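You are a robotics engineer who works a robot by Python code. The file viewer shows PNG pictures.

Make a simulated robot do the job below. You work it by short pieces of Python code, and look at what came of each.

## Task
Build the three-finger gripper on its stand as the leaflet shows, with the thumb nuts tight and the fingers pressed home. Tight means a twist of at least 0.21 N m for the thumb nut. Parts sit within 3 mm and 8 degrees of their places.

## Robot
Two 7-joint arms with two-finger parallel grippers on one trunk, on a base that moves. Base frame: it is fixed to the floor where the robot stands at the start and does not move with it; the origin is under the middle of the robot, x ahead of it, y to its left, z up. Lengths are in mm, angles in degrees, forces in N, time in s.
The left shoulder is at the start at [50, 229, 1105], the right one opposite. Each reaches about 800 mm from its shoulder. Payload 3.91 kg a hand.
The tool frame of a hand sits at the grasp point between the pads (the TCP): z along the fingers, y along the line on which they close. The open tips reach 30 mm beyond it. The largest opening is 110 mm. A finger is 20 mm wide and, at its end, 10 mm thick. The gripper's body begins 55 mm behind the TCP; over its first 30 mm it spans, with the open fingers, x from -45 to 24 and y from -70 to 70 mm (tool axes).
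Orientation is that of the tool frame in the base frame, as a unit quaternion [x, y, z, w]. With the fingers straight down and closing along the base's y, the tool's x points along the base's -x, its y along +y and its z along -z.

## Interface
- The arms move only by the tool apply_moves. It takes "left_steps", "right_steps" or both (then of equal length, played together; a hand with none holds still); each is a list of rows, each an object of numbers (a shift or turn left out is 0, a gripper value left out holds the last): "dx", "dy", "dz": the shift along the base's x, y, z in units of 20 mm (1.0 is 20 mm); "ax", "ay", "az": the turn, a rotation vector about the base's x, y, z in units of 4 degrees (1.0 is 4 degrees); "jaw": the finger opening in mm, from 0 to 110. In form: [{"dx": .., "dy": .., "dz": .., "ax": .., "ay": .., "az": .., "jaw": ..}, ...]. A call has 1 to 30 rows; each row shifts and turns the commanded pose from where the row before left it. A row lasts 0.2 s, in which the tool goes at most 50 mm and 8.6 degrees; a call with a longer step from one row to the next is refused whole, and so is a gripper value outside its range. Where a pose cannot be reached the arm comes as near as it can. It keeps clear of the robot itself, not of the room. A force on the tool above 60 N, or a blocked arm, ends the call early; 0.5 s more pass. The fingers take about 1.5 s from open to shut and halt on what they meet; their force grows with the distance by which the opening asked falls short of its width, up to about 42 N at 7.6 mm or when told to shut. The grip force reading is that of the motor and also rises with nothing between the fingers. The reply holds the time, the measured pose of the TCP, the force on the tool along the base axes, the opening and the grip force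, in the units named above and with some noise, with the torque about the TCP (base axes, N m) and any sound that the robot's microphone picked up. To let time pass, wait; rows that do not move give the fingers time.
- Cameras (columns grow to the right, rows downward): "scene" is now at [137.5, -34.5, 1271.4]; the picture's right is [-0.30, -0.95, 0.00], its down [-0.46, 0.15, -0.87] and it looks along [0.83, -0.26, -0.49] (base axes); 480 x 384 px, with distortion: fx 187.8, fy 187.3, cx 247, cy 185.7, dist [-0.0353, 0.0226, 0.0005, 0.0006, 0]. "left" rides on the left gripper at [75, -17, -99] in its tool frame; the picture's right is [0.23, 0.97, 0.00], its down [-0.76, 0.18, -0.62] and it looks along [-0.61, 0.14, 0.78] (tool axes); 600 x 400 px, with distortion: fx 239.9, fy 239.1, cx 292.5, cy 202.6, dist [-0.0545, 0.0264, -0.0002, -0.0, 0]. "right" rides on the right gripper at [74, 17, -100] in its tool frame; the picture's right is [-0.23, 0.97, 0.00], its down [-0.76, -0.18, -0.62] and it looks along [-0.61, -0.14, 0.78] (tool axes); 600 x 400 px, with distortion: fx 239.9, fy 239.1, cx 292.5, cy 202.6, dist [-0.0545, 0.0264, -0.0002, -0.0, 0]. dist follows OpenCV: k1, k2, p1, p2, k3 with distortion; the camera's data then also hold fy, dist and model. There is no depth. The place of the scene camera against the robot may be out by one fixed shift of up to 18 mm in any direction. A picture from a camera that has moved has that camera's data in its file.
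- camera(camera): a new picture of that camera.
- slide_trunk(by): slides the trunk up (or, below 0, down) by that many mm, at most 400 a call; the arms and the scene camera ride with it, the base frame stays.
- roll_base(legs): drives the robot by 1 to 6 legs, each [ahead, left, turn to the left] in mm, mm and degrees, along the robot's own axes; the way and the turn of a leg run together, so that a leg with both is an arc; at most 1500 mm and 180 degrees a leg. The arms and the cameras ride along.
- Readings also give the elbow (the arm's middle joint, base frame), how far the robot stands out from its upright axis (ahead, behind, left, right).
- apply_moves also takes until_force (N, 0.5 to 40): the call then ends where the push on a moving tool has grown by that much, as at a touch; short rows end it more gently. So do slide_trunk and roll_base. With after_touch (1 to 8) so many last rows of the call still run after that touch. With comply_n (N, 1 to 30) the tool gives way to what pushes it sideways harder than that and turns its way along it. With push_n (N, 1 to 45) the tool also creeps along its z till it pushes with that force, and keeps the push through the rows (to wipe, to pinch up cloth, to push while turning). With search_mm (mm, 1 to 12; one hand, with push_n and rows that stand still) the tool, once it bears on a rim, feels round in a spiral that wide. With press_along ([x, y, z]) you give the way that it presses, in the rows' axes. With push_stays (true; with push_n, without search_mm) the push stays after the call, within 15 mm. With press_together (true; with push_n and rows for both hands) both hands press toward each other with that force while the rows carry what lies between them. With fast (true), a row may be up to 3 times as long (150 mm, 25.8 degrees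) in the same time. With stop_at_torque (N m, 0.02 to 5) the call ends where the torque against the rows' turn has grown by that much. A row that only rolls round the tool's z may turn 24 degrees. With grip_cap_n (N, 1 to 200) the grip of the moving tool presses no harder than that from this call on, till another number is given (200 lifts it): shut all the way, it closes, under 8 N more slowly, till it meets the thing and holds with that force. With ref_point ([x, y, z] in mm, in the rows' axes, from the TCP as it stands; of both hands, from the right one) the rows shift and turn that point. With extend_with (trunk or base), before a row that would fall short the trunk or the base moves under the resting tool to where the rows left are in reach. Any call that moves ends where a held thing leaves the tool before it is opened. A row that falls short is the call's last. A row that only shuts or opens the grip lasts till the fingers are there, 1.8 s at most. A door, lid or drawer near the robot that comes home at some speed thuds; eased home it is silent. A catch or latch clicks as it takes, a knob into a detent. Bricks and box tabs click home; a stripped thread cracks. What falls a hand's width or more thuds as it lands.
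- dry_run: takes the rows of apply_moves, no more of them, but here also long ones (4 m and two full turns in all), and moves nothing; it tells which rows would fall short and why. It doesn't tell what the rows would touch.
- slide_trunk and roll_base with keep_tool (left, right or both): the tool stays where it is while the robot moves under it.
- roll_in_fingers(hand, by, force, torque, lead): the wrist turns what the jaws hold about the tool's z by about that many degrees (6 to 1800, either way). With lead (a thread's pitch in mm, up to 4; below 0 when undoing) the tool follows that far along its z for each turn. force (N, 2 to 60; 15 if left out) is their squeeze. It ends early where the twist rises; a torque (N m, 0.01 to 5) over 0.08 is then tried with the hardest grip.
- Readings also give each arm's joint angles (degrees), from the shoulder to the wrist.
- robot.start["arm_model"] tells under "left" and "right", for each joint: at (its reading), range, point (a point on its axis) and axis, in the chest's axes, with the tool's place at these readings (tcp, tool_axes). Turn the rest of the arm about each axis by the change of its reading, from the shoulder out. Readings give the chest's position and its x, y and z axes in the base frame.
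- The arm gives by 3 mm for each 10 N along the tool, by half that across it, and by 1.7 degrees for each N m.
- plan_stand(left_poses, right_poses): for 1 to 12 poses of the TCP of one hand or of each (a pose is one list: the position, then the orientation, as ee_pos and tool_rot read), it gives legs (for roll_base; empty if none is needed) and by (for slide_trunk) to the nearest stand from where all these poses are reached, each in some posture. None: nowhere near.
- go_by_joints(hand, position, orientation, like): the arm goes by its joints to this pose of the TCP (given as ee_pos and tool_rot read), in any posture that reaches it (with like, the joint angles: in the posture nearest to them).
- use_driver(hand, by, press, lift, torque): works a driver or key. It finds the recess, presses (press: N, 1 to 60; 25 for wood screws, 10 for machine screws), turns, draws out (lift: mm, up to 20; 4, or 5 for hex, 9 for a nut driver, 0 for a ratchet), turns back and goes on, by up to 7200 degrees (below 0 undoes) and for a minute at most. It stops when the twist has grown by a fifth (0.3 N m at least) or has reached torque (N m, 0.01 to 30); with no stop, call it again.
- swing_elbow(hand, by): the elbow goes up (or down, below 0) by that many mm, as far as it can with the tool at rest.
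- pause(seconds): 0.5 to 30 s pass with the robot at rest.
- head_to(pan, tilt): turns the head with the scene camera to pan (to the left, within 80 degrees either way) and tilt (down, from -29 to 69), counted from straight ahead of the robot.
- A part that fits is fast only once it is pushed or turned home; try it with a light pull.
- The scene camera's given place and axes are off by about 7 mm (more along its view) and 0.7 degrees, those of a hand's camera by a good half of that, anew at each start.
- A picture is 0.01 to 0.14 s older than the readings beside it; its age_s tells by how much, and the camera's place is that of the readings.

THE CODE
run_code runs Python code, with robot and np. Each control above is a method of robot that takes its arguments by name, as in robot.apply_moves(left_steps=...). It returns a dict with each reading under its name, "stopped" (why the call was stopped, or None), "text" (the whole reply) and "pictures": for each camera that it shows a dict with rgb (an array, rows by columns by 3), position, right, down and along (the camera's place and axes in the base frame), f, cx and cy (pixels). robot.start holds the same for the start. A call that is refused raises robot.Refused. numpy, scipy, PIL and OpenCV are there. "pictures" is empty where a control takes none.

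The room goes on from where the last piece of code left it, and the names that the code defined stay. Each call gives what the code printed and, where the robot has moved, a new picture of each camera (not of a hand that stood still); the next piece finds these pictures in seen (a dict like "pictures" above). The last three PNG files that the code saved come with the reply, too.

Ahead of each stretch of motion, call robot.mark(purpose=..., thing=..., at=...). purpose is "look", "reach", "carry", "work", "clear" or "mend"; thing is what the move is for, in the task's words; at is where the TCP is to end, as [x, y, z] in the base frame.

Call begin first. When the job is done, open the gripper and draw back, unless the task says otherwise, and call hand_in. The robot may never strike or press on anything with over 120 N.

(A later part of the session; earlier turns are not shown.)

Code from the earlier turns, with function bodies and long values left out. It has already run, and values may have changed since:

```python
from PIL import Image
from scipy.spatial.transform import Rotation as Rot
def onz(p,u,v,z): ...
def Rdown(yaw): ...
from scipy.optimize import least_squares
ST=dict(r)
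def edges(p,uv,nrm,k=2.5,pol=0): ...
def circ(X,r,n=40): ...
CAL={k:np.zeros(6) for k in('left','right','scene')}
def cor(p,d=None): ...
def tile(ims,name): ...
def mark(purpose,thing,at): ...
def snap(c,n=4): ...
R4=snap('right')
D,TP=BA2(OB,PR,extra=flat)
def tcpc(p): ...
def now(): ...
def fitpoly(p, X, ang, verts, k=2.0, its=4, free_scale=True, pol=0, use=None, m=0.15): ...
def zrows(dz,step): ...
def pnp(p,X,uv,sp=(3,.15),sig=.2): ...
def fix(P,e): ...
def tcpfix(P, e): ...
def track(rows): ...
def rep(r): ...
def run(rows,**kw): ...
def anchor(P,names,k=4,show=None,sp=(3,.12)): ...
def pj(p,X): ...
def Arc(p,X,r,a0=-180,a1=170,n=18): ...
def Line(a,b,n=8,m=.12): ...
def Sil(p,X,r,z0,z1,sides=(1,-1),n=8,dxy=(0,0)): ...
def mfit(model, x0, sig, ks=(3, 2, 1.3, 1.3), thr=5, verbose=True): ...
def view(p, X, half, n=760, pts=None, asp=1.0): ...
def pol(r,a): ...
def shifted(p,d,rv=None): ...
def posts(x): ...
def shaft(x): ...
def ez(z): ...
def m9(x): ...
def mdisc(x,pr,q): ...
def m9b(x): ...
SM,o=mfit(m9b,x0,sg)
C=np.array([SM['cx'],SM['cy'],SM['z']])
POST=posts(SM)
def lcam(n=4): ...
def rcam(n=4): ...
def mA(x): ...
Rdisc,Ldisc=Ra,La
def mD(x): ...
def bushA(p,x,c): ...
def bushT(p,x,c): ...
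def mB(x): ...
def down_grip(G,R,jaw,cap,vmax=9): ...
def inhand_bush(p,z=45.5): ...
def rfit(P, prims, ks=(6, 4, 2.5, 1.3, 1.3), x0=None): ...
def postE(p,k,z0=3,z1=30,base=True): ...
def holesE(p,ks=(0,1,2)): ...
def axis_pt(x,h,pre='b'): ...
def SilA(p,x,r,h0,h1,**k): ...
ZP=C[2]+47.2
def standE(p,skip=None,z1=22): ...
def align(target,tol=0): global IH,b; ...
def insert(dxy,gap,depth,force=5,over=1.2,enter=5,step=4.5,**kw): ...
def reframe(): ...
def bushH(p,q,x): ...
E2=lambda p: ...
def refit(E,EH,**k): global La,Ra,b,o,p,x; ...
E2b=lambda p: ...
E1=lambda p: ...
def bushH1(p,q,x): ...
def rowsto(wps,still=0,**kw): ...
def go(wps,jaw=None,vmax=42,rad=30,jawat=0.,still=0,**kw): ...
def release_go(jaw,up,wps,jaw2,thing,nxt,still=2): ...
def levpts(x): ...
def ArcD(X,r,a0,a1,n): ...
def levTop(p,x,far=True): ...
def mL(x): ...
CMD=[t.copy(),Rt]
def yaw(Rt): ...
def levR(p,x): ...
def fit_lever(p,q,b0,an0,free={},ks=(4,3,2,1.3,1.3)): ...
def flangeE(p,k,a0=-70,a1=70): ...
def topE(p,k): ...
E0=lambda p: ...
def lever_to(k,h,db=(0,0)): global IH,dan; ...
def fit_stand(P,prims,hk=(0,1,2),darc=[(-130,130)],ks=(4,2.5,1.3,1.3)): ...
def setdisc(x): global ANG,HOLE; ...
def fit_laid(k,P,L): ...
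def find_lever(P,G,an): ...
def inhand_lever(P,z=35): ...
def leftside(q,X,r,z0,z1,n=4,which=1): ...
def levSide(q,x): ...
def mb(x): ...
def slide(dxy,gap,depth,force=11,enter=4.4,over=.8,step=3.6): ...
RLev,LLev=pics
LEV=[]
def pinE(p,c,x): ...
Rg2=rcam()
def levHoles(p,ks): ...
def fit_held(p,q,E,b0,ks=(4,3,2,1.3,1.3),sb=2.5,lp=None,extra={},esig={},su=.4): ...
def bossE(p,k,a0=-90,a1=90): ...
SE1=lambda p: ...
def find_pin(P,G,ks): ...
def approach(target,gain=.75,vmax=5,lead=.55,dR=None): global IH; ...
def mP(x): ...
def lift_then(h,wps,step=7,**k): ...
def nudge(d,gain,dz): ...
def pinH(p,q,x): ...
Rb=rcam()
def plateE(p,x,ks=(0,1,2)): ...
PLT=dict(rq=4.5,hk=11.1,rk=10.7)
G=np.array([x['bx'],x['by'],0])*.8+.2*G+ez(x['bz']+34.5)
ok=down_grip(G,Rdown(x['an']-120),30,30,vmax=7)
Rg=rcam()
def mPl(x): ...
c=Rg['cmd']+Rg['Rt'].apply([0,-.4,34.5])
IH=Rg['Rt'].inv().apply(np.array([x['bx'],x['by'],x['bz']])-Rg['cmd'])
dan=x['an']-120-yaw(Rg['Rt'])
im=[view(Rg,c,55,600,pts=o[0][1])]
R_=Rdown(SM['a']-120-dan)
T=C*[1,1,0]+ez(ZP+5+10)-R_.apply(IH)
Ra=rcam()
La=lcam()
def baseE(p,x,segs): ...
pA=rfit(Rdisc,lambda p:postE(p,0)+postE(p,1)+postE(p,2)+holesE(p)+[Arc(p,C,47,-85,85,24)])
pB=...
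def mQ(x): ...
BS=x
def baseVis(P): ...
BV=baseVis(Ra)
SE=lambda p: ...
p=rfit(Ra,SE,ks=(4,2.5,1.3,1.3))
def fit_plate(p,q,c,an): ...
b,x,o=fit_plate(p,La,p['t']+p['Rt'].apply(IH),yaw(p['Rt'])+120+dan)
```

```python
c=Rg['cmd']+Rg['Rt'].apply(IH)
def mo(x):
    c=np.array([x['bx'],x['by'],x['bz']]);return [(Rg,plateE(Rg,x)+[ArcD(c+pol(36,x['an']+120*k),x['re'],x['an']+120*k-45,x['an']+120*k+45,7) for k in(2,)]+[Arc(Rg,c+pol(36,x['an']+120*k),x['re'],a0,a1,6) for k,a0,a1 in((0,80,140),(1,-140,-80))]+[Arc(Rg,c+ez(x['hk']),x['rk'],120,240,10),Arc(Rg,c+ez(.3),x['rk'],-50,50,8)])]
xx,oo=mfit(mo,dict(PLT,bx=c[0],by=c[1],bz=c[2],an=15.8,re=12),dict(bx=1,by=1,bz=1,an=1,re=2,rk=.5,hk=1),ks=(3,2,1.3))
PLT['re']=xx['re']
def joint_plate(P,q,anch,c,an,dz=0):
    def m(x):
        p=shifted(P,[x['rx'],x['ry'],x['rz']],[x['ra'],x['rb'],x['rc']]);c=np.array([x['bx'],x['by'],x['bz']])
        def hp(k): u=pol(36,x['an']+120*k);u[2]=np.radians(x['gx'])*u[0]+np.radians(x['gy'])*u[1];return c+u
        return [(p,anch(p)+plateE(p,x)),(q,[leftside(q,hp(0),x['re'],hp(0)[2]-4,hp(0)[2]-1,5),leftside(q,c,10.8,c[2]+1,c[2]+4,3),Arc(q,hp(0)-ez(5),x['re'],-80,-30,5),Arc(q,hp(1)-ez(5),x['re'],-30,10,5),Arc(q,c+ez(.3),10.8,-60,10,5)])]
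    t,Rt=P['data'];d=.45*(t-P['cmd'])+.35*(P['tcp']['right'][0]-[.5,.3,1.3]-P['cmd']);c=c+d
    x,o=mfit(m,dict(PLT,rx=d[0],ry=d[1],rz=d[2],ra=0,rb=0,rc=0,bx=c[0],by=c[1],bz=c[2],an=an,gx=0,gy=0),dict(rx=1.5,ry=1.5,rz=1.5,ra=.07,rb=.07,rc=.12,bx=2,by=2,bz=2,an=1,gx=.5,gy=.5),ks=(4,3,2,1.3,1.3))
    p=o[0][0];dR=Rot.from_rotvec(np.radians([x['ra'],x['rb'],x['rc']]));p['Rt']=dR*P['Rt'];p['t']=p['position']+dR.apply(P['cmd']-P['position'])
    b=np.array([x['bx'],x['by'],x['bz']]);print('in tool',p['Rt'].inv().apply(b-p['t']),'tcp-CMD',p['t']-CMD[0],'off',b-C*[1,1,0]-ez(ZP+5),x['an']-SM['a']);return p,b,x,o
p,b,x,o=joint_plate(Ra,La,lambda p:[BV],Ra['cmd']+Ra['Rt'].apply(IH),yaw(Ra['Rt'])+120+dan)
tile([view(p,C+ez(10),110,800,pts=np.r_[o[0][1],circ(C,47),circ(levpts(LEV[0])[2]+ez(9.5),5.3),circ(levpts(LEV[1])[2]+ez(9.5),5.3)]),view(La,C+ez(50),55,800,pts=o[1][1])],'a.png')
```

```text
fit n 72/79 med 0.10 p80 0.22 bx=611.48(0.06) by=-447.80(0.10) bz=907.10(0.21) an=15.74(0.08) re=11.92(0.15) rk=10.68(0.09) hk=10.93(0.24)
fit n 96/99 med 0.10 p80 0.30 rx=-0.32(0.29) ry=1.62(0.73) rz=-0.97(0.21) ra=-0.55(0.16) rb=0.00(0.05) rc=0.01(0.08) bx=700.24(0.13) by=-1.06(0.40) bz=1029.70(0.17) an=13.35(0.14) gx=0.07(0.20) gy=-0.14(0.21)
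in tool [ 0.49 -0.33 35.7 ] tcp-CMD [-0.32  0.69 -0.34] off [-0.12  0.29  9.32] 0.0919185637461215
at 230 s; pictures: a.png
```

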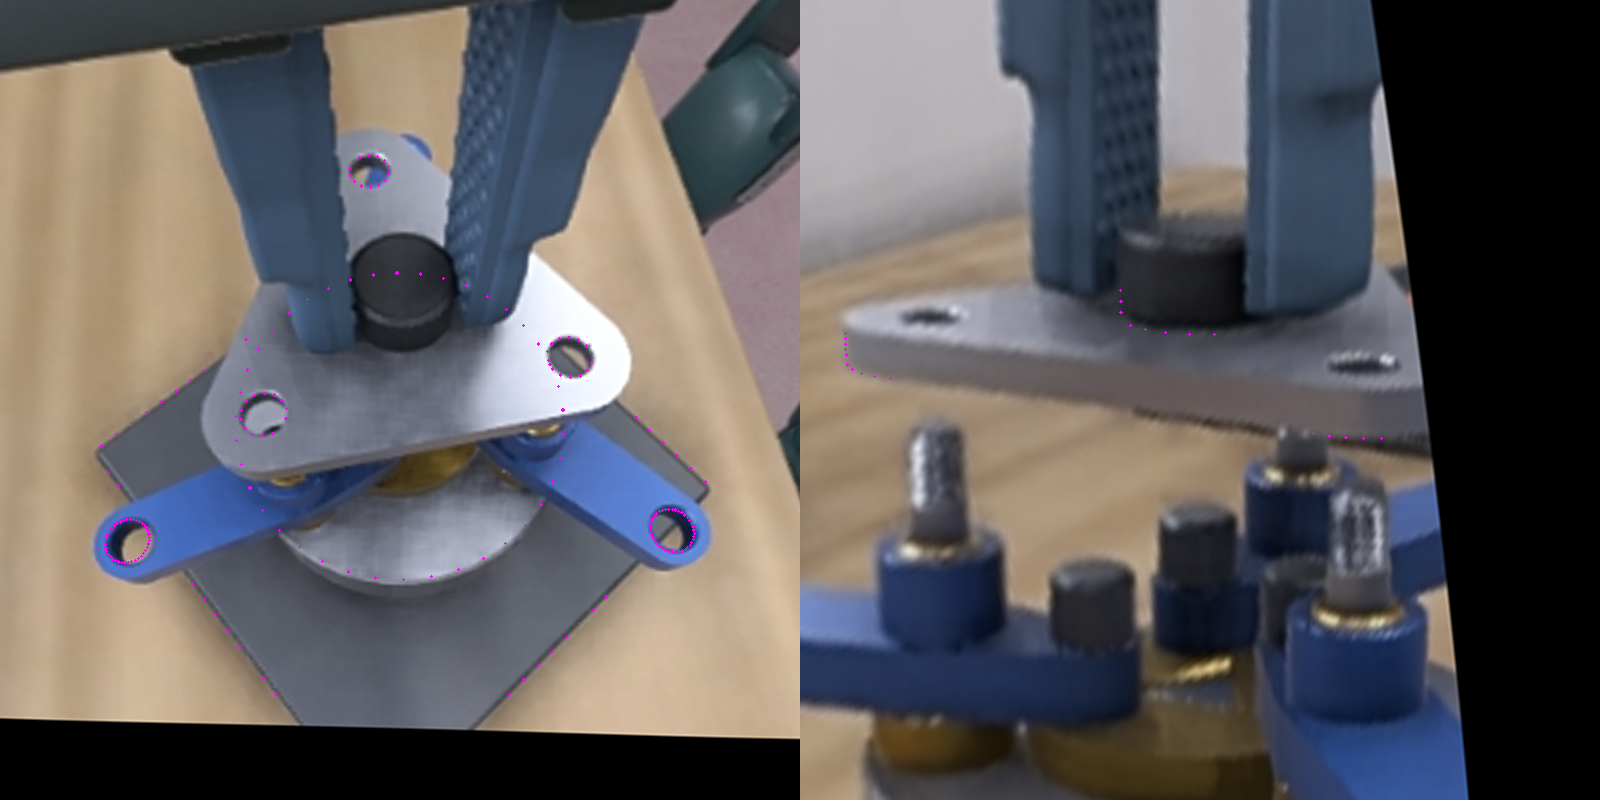

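```python
def mfit(model,x0,sig,ks=(3,2,1.3,1.3),thr=5,verbose=True):
    names=list(sig);x=dict(x0);v0=np.array([x0[n] for n in names],float);sg=np.array([sig[n] for n in names],float);v=v0.copy()
    def ev(v):
        d=dict(x0);d.update(zip(names,v));return [(p,np.concatenate([a for a,b in L]),np.concatenate([b for a,b in L])) for p,L in model(d)]
    for k in ks:
        ob=[];fs=1. if k<1.9 else 2. if k<2.5 else 4.
        for p,X,T in ev(v):
            uv=pj(p,X);tg_=pj(p,X+.05*T)-uv;n=np.c_[tg_[:,1],-tg_[:,0]];n/=np.linalg.norm(n,axis=1)[:,None]
            q,m=edges(p.get('raw',p),uv,n,k);w=np.sqrt(np.minimum(m,30)/30)*(m>thr)*(uv.min(1)>1.5)*(uv[:,0]<598);ob.append((q,n,w))
        raw=lambda v:np.concatenate([((pj(p,X)-q)*n).sum(1)*w/.3 for (p,X,T),(q,n,w) in zip(ev(v),ob)])
        def f(v):
            r=raw(v)/fs;return np.r_[.7*fs*np.sign(r)*np.sqrt(np.log1p(r*r)),(v-v0)/sg]
        s=least_squares(f,v,x_scale=np.minimum(sg,1));v=s.x
    sd=np.sqrt(np.diag(np.linalg.pinv(s.jac.T@s.jac)));x.update(zip(names,v));W=np.concatenate([o[2] for o in ob])>0;e=abs(raw(v)[W])*.3
    if verbose: print('fit n %d/%d med %.2f p80 %.2f'%(W.sum(),len(W),np.median(e),np.percentile(e,80)),' '.join('%s=%.2f(%.2f)'%(n,a,b) for n,a,b in zip(names,v,sd) if n not in('lx','lz','ra','rb','rc')))
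    return x,[(p,X) for p,X,T in ev(v)]
p,b,x,o=joint_plate(Ra,La,lambda p:[BV,Arc(p,C,47,-45,45,12)],Ra['cmd']+Ra['Rt'].apply(IH),yaw(Ra['Rt'])+120+dan)
tgt=C*[1,1,0]+ez(ZP+5)
approach(tgt+ez(2.6),vmax=4)
Ra=rcam();La=lcam();BV=baseVis(Ra)
p,b,x,o=joint_plate(Ra,La,lambda p:[BV,Arc(p,C,47,-45,45,12)],Ra['cmd']+Ra['Rt'].apply(IH),yaw(Ra['Rt'])+120+dan)
tile([view(p,C+ez(50)+[0,5,0],48,1000,pts=np.r_[o[0][1],np.concatenate([circ(P_+ez(ZP),3.05,12) for P_ in POST])]),view(La,C+ez(50),55,700,pts=o[1][1])],'a.png')
```

```text
fit n 104/111 med 0.17 p80 0.48 rx=-0.10(0.28) ry=-0.58(0.30) rz=-0.64(0.23) bx=700.38(0.14) by=-2.14(0.22) bz=1029.38(0.17) an=13.34(0.18) gx=0.07(0.26) gy=0.09(0.25)
in tool [ 0.49 -0.31 35.83] tcp-CMD [-0.18 -0.68 -0.54] off [ 0.02 -0.79  9.  ] 0.07392055114762996
t 231.1 CMD [ 700.36   -1.92 1058.81] cam-CMD [-0.92  0.97  1.  ] rd-CMD [-0.56  2.72  1.09] yaw -106.48 lean [ 0.31 -0.01] F [0.6, -0.1, -1.2] T [0.02, 0.01, 0.02] open 20.8 g 25.3 j7 -4.7 
fit n 103/112 med 0.16 p80 0.31 rx=-0.25(0.27) ry=0.94(0.27) rz=-0.01(0.23) bx=700.07(0.13) by=-0.66(0.20) bz=1023.02(0.17) an=13.26(0.17) gx=0.09(0.26) gy=0.08(0.24)
in tool [ 0.42 -0.29 35.85] tcp-CMD [-0.26  0.83  0.07] off [-0.29  0.69  2.64] 0.0017074222380042414
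at 231 s; pictures: scene, right, a.png
```

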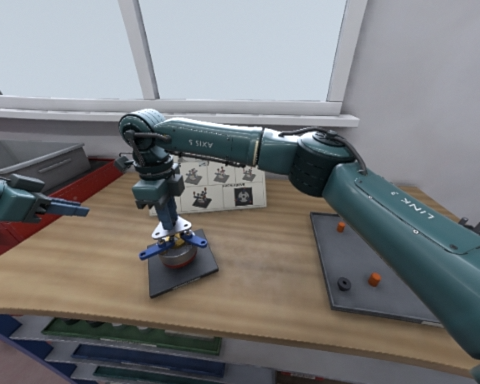

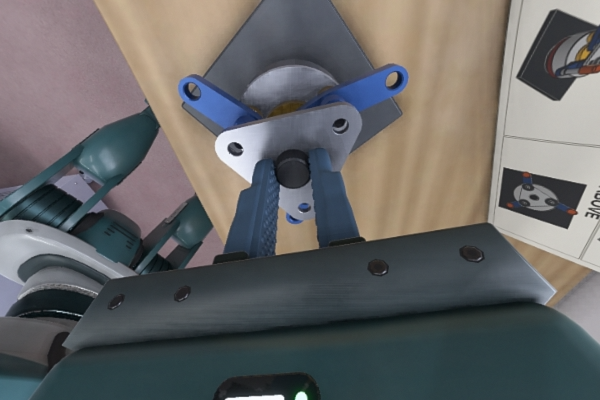

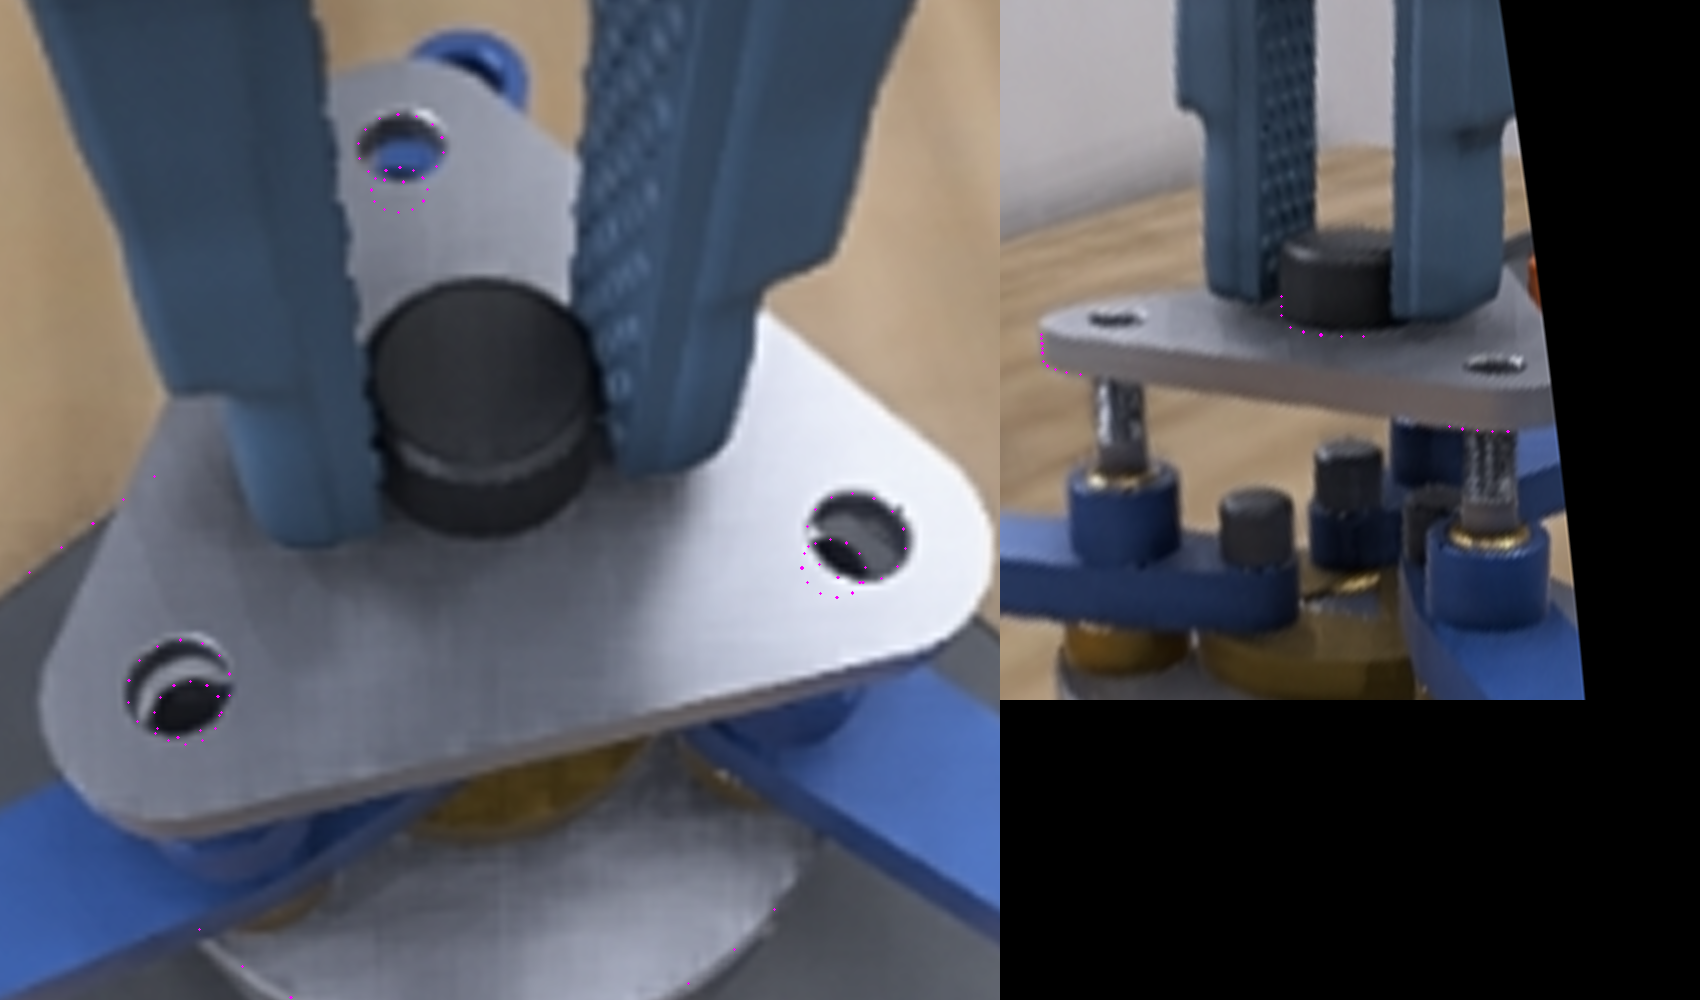

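```python
CMD[0]=p['t'].copy();d=tgt-b
r=slide(d[:2]*.7,-d[2],16.5,force=10,enter=12,over=1.5);Ra=rcam();La=lcam()
tile([view(Ra,C+ez(35),55,750),view(La,C+ez(35),55,750)],'a.png')
```

```text
t 234.9 CMD [ 700.3    -1.58 1038.23] cam-CMD [-1.15 -0.3   1.41] rd-CMD [-1.5   1.68  2.87] yaw -106.46 lean [0.24 0.1 ] F [0.6, -0.4, 2.6] T [0.04, 0.04, -0.04] open 20.8 g 24.8 j7 -4.4 
went down 18.8 of 19.1
at 235 s; pictures: scene, right, a.png
```

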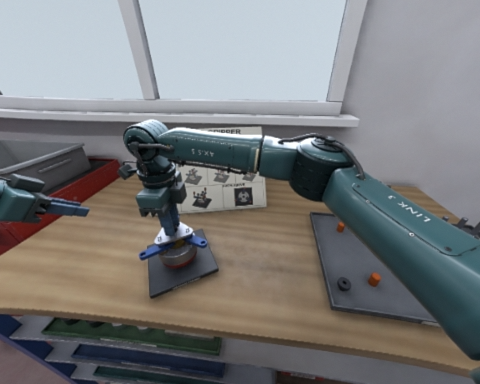

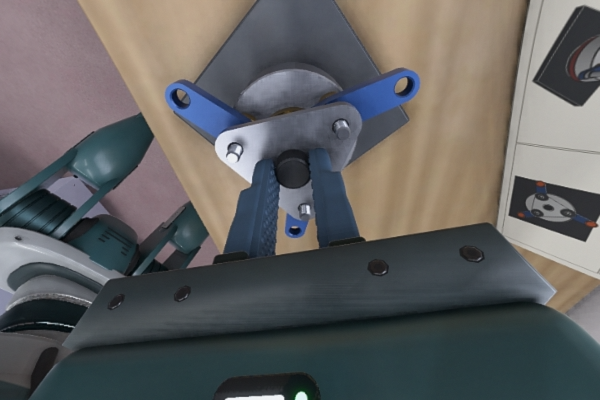

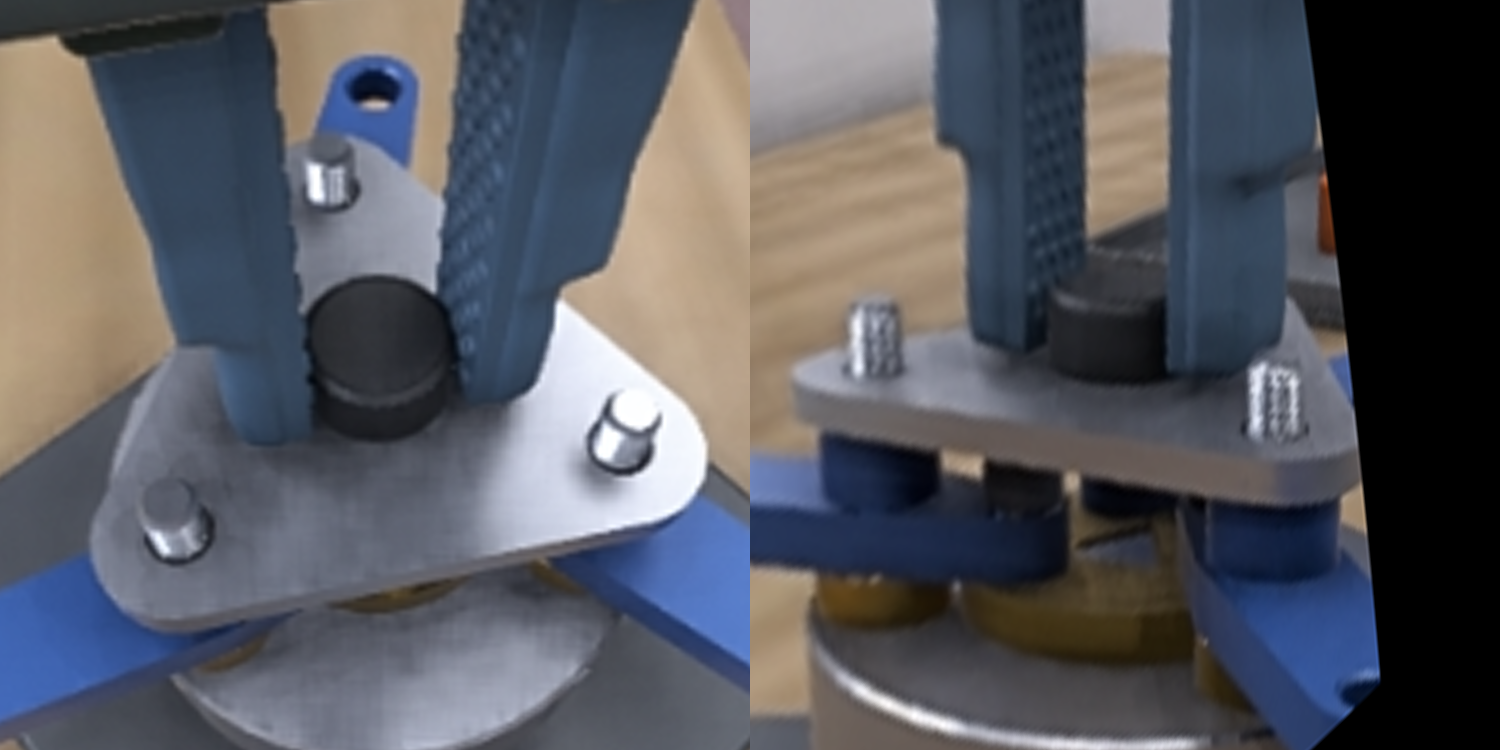

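```python
CMD[0][2]+=1
G=TP['nutB']*[1,1,0]
pics=release_go(30,40,[(CMD[0]+[-25,-110,44],Rdown(-75)),(G+[0,10,1020],Rdown(-25)),(G+ez(995),None),(G+ez(968),None)],44,'cover plate','thumb nut',still=1)
Rb=rcam()
tile([view(pics[0],C+ez(25),70,600),view(pics[1],C+ez(25),55,600),view(Rb,G+ez(915),35,600)],'a.png')
```

```text
t 236.2 CMD [ 700.3    -1.58 1079.23] cam-CMD [ 0.46 -0.79 -0.48] rd-CMD [0.2  1.58 0.67] yaw -106.45 lean [0.3  0.05] F [0.2, 0.4, 0.0] T [-0.02, 0.02, -0.03] open 29.8 g 0.1 j7 -5.6 
t 239.6 CMD [ 529.02 -370.94  968.  ] cam-CMD [-4.15  0.55 -0.82] rd-CMD [-3.12  1.14  0.1 ] yaw -25.18 lean [-0.27 -0.19] F [0.3, 0.5, -0.3] T [0.02, 0.02, -0.04] open 43.8 g 0.0 j7 -98.8
at 240 s; pictures: scene, right, a.png
```

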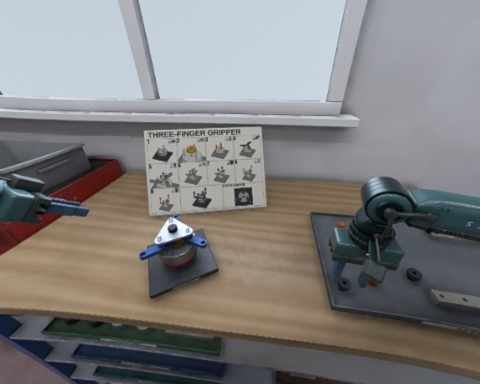

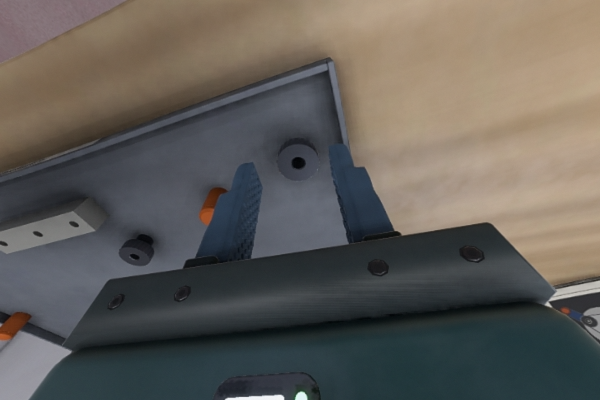

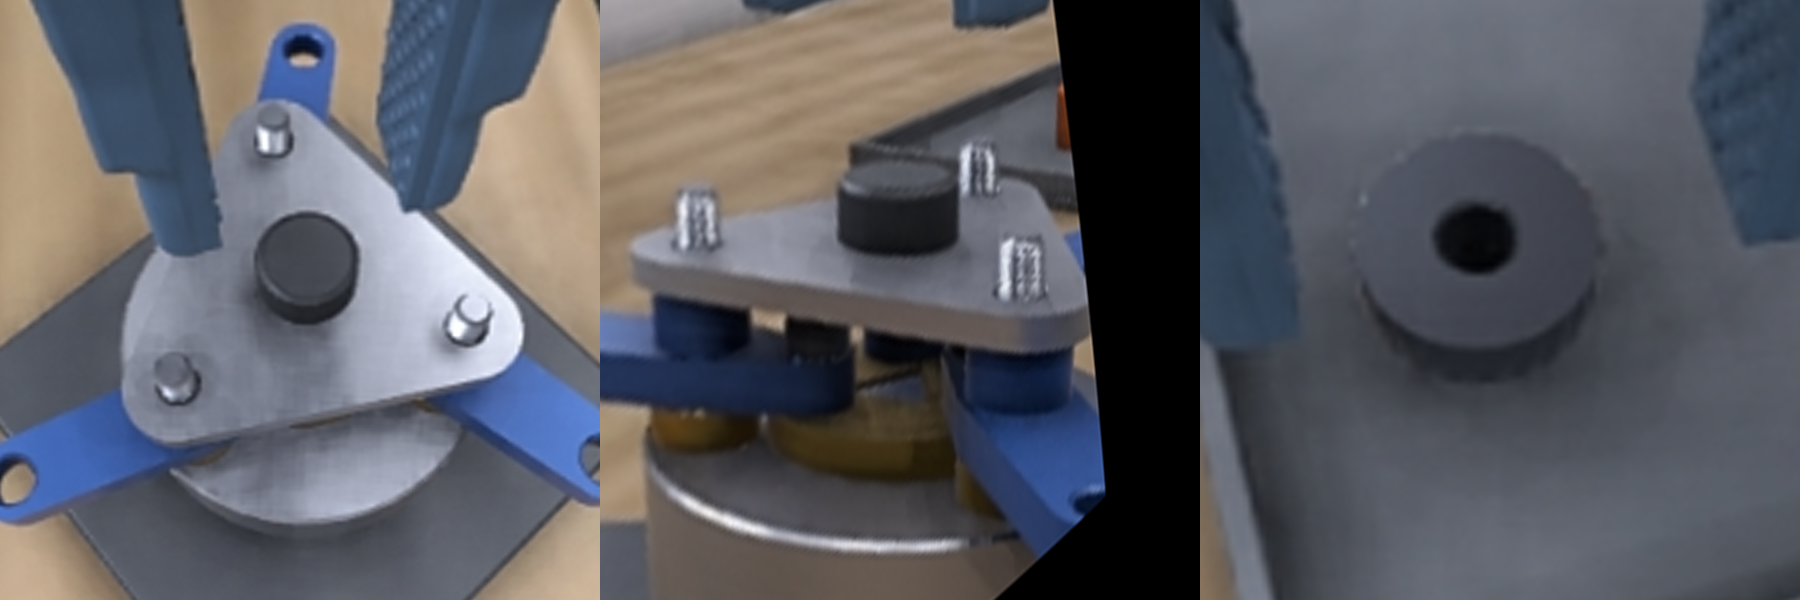

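```python
RPl,LPl=pics
def mK(x):
    c=np.array([C[0]+x['ox'],C[1],0]);q=LPl
    return [(q,[Arc(q,c+ez(x['z0']),10.8,-60,60,8),Arc(q,c+ez(x['z1']),10.2,140,220,8),Sil(q,c,10.8,x['z0']+2,x['z1']-3,n=4)])]
xk,ok_=mfit(mK,dict(ox=0,z0=C[2]+36,z1=C[2]+47.5),dict(ox=.5,z0=1.5,z1=1.5),ks=(3,2,1.3));print(xk['z0']-C[2],xk['z1']-C[2])
def nutE(p,c,x,side=True):
    E=[Arc(p,c,x['rn'],70,290,18),Arc(p,c,x['ri'],n=12,a1=150),Arc(p,c-ez(x['hh']),x['rn'],-55,55,9)]
    if side:E+=[Arc(p,c-ez(x['ht']),x['rc_'],-50,50,7)]
    return E
cB=onz(Rb,298.3,162.5,923.5);cC=onz(Rb,135.5,257,923.5);print(cB,cC)
pE=cor(R4,CAL['right']+[-0.14,-0.85,-0.83,-0.01,-0.05,-0.15]);pF=Rg2
def mN(x): return [(Rb,nutE(Rb,np.array([x['bx'],x['by'],x['bz']]),x,False)+nutE(Rb,np.array([x['cx_'],x['cy_'],x['bz']]),x))]
NUT,o=mfit(mN,dict(bx=cB[0],by=cB[1],bz=923.5,cx_=cC[0],cy_=cC[1],rn=14,ri=4.4,hh=9,ht=20,rc_=8.5),dict(bx=2,by=2,bz=.01,cx_=2,cy_=2,rn=1,ri=.5,hh=2,ht=2,rc_=1),ks=(3,2,1.3,1.3))
tile([view(LPl,C+ez(40),30,600,pts=ok_[0][1]),view(Rb,cB-ez(8),25,600,pts=o[0][1]),view(Rb,cC-ez(8),25,600,pts=o[0][1])],'a.png')
```

```text
fit n 24/24 med 0.10 p80 0.19 ox=0.25(0.10) z0=1004.92(0.15) z1=1016.65(0.16)
36.73831357851202 48.473849460250904
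[ 533.47 -370.68  923.5 ] [ 518.17 -550.88  923.5 ]
fit n 83/85 med 0.19 p80 0.32 bx=533.45(0.12) by=-371.07(0.12) bz=923.50(0.01) cx_=516.79(0.14) cy_=-550.96(0.23) rn=13.93(0.10) ri=4.28(0.11) hh=9.31(0.33) ht=20.87(0.72) rc_=8.56(0.79)
at 240 s; pictures: a.png
```

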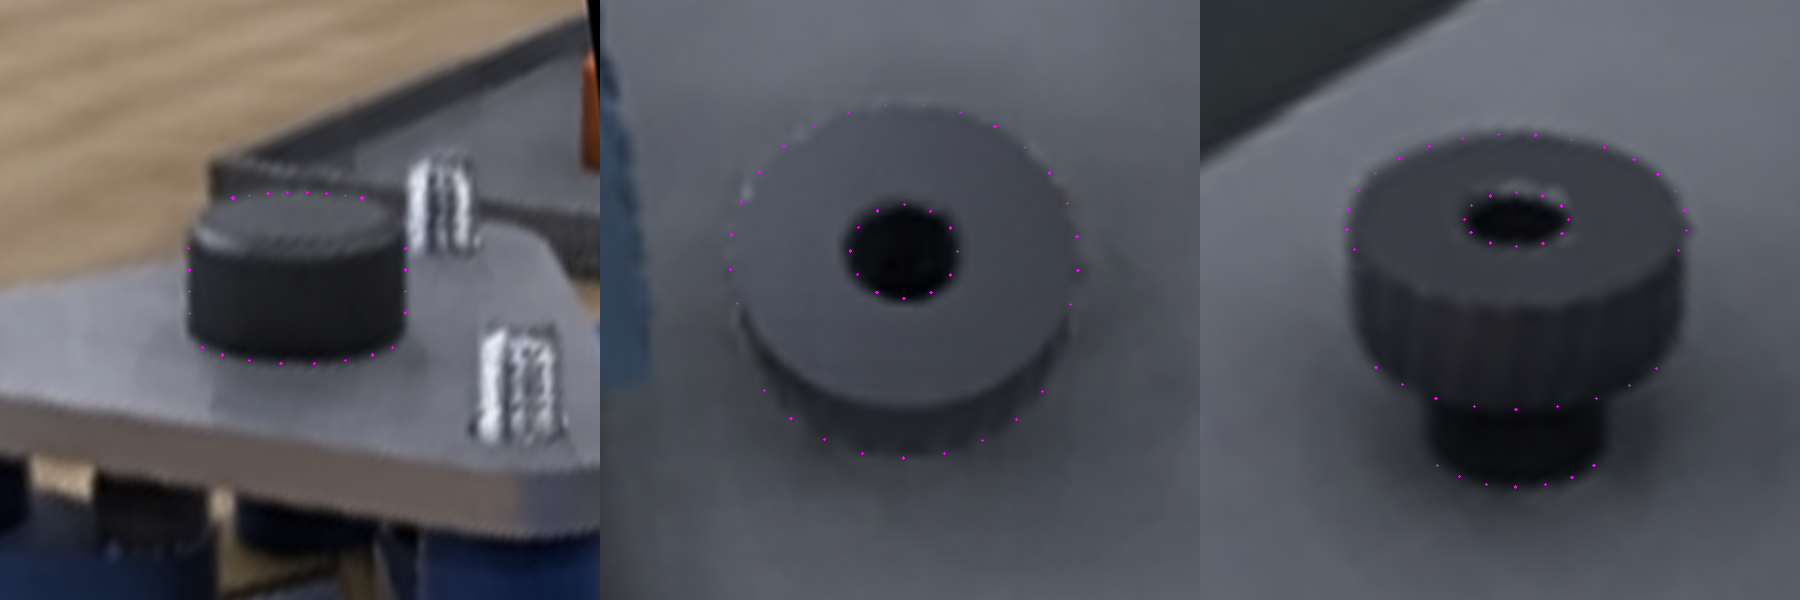

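```python
NUT.update(ht=20.4,hh=9.5,rc_=8)
CMD[1]=Rb['Rt'];G=np.array([532.6,-370.9,950.3])
ok=down_grip(G,Rdown(-25),38,25,vmax=7);assert ok and 25.5<ST['right_opening']<29.5
Rg=rcam();reframe()
IH=np.array([0,-.4,46.4]);R_=Rdown(30);T=POST[0]+ez(ZP+10)-R_.apply(IH);mark('carry','thumb nut',T-ez(12))
rows=rowsto([(CMD[0]+[0,0,100],None),(T+[-40,-120,18],Rdown(20)),(T+ez(16),R_),(T,None)],rad=35,still=1)
d=robot.dry_run(right_steps=rows)['text'];assert 'every row' in d,d
run(rows);Ra=rcam();La=lcam()
tile([view(Rg,G-ez(30),30,500),view(Ra,POST[0]+ez(1020),50,650),view(La,POST[0]+ez(1025),35,650)],'a.png')
```

```text
t 240.9 CMD [ 532.6 -370.9  950.3] cam-CMD [-1.3   2.82  1.12] rd-CMD [-1.8  2.7  1.3] yaw -25.15 lean [0.31 0.38] F [0.7, 0.0, -0.9] T [-0.02, 0.01, 0.0] open 37.7 g 0.0 j7 -98.8 
t 241.9 CMD [ 532.6 -370.9  950.3] cam-CMD [-1.38  2.8   0.94] rd-CMD [-2.   2.7  1.1] yaw -25.14 lean [0.31 0.36] F [-0.46, -0.55, 0.04] T [-0.06, 0.01, 0.02] open 26.5 g 24.7 j7 -98.8 
t 245.3 CMD [ 735.2     7.25 1071.78] cam-CMD [-1.17  0.62 -0.29] rd-CMD [-1.5   0.85 -0.28] yaw 29.80 lean [-0.02  0.55] F [0.2, -0.5, -0.6] T [0.01, 0.01, -0.03] open 26.5 g 24.7 j7 -150.1
at 245 s; pictures: scene, right, a.png
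```

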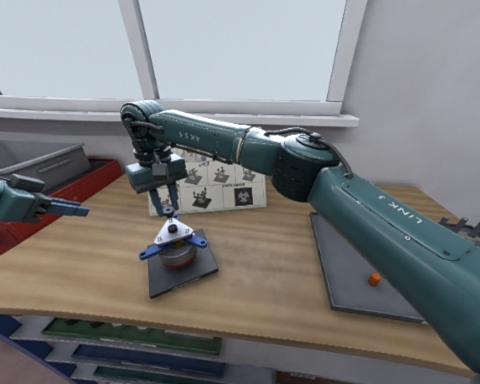

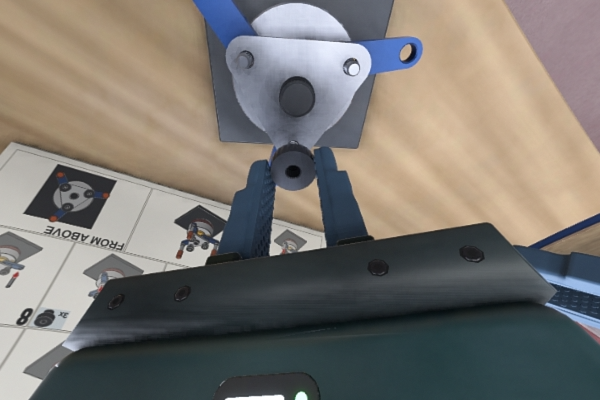

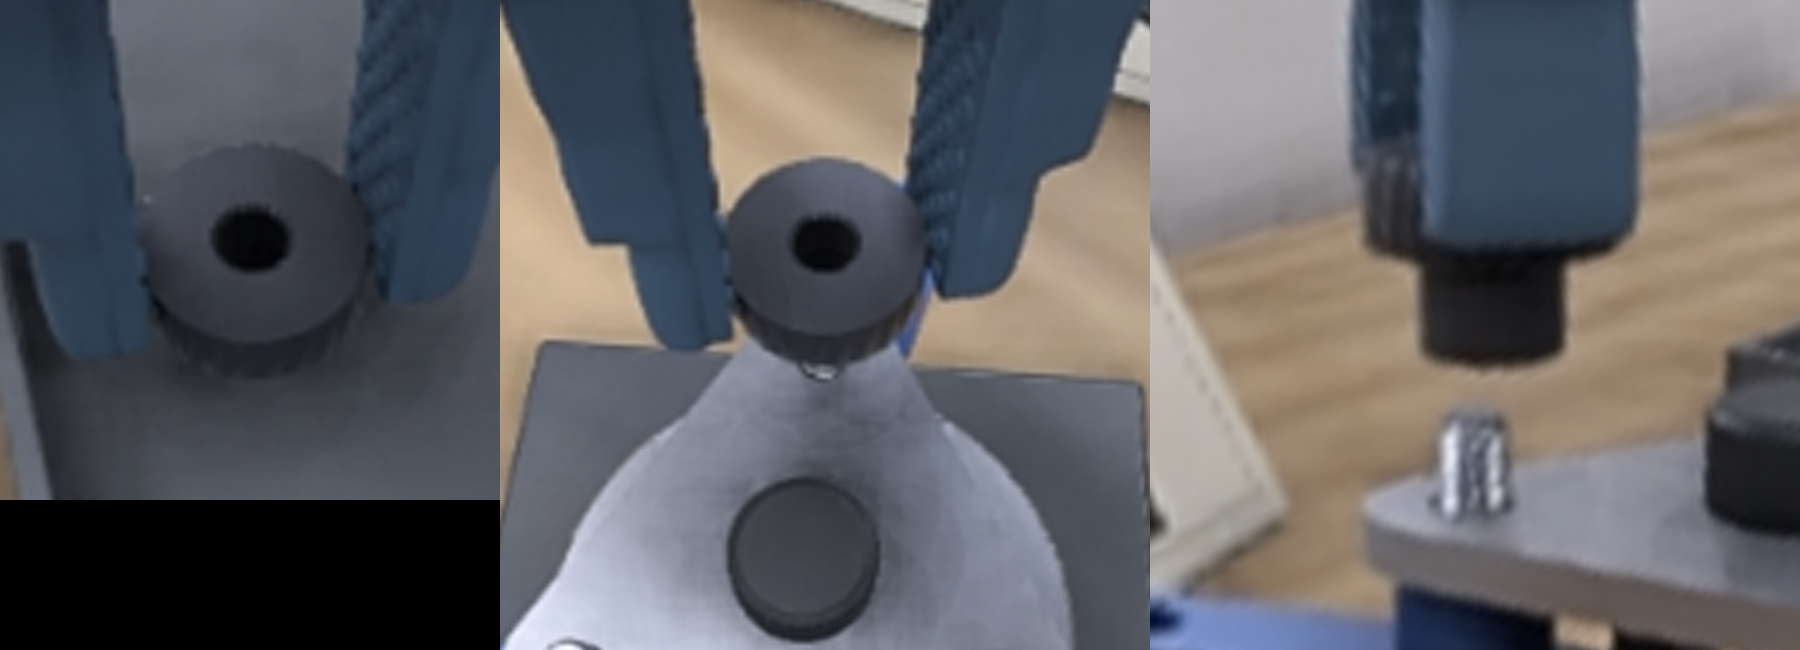

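```python
import inspect
print(NUT,CMD[0],yaw(CMD[1]),IH)
```

```text
{'bx': np.float64(533.4539599774484), 'by': np.float64(-371.07387702798786), 'bz': np.float64(923.4999970161215), 'cx_': np.float64(516.7929268600468), 'cy_': np.float64(-550.9597933872176), 'rn': np.float64(13.930161880689642), 'ri': np.float64(4.279116842703035), 'hh': 9.5, 'ht': 20.4, 'rc_': 8} [ 735.2     7.25 1071.78] 30.000000000000004 [ 0.  -0.4 46.4]
at 245 s; pictures: none, as the robot has not moved
```

```python
Ra=rcam();La=lcam()
X=POST[0]+ez(ZP+8)
tile([view(La,X,38,760),view(Ra,X,50,760)],'a.png')
tile([Image.fromarray(Ra['rgb']),Image.fromarray(La['rgb'])],'b.png')
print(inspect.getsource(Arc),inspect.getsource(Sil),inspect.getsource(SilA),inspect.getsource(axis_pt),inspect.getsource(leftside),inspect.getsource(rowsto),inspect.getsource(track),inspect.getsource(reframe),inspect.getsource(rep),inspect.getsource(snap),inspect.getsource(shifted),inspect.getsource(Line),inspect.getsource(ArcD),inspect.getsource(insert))
```

```text
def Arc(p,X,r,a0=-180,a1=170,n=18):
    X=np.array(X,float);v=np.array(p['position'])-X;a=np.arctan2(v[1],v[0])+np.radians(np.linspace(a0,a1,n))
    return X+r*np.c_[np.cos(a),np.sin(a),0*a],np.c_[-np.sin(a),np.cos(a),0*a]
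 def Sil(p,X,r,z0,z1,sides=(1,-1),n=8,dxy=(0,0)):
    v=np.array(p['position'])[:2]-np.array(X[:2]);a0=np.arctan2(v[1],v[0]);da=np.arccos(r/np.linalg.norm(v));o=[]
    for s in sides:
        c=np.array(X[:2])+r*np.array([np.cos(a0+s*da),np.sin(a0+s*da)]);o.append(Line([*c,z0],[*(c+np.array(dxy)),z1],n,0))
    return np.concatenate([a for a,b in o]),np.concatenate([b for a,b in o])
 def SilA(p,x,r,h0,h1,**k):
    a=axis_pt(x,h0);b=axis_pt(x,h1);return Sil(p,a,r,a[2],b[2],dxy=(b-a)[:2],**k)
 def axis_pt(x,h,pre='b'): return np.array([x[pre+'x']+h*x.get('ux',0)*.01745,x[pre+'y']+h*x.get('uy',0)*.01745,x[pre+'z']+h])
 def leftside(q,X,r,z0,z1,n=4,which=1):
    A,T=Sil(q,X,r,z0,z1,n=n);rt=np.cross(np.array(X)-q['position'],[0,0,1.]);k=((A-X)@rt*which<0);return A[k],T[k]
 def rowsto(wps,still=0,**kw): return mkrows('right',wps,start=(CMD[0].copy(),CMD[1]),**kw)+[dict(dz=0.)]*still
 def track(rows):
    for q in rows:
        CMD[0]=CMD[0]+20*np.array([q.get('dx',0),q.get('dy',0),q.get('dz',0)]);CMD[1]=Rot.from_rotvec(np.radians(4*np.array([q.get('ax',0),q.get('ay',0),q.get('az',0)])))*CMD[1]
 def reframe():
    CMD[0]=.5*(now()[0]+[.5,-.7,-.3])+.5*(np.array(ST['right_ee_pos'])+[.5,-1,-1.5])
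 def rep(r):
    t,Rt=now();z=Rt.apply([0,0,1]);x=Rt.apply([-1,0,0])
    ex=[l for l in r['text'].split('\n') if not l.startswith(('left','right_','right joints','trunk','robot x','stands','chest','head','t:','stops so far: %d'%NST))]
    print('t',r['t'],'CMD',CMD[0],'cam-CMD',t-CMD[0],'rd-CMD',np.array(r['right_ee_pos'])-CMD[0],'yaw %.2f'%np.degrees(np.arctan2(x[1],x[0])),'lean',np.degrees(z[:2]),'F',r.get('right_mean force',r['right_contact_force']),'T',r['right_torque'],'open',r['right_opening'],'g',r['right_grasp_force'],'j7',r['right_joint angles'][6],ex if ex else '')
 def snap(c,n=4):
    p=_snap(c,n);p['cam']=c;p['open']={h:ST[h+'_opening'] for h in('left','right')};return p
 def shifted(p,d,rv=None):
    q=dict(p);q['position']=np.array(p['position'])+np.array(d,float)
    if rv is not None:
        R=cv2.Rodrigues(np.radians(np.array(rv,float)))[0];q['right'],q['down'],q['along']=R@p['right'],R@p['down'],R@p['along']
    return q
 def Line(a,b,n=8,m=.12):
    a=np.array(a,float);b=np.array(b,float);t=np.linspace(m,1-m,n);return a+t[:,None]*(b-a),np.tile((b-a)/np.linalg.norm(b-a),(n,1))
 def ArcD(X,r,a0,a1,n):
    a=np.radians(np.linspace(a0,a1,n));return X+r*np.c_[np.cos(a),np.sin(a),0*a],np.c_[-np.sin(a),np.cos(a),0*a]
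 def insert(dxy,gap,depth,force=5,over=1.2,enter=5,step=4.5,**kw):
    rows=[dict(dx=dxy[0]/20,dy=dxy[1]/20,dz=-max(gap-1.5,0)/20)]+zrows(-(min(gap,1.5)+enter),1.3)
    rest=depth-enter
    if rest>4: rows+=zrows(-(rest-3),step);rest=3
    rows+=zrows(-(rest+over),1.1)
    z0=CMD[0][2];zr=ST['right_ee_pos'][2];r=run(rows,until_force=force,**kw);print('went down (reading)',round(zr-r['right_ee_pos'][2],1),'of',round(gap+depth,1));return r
at 245 s; pictures: a.png, b.png
```

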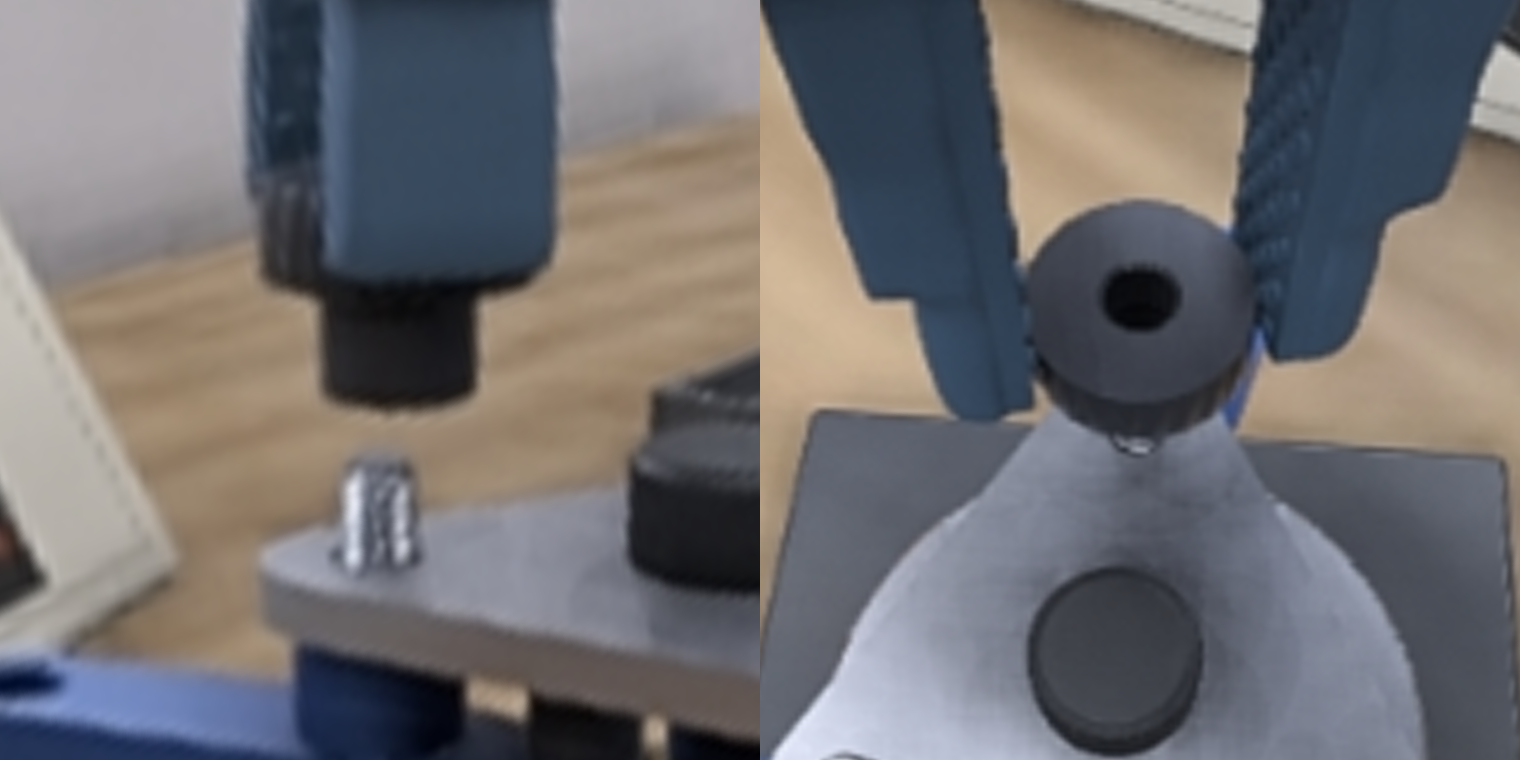

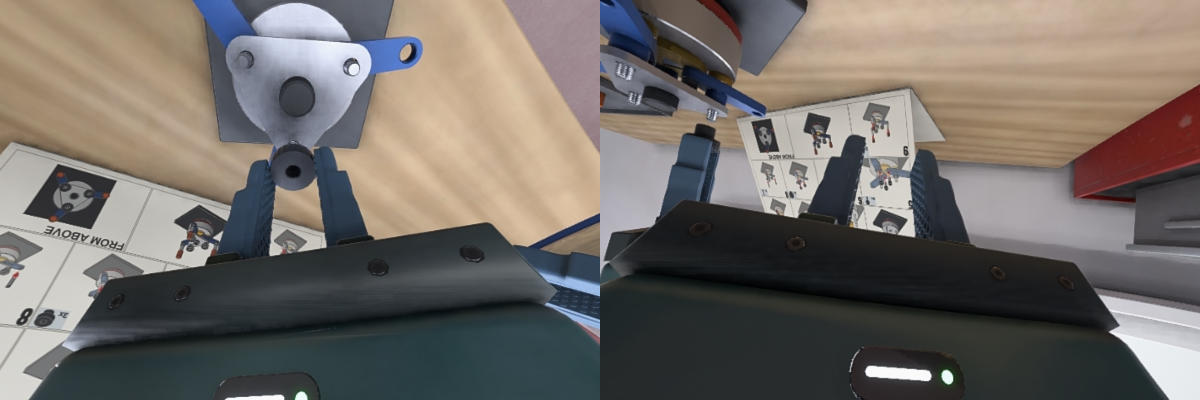

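```python
print(La['position'])
vis=baseVis(Ra)
p=rfit(Ra,lambda p:[vis]+topE(p,1)+topE(p,2))
def nE(p,q,x):
    c=axis_pt(x,x['ht'])
    R=[Arc(p,c,x['rn'],110,250,12),Arc(p,c,x['rn'],-50,50,8),Arc(p,c,x['ri'],n=12,a1=150),Arc(p,axis_pt(x,x['ht']-x['hh']),x['rn'],-50,50,9)]
    L=[SilA(q,x,x['rc_'],1.5,x['ht']-x['hh']-4,n=6),Arc(q,axis_pt(x,0),x['rc_'],-65,65,9)]
    return R,L
b,x,o=fit_held(p,La,nE,p['t']+p['Rt'].apply(IH),extra=dict(rn=13.93,ri=4.28,hh=10,ht=20.4,rc_=7.8),esig=dict(rn=.2,ri=.2,hh=1,ht=1,rc_=.4))
print(b-POST[0]-ez(ZP))
tile([view(La,X,38,760,pts=np.r_[o[1][1],topE(La,0)[0][0]]),view(p,X,60,760,pts=np.r_[o[0][1],p['pts']])],'a.png')
```

```text
[ 653.46  287.51 1095.75]
fit n 56/59 med 0.11 p80 0.28 rx=-1.45(0.23) ry=-0.45(0.23) rz=-1.26(0.27)
fit n 62/62 med 0.18 p80 0.31 bx=733.60(0.11) by=6.44(0.16) bz=1022.37(0.18) ux=0.12(0.38) uy=-0.02(0.38) rn=13.68(0.08) ri=4.37(0.12) hh=9.57(0.40) ht=21.53(0.33) rc_=7.80(0.10)
in tool [ 0.67 -0.58 48.25] tcp-CMD [-1.35 -0.34 -1.16]
[-1.8  -0.46  6.99]
at 245 s; pictures: a.png
```

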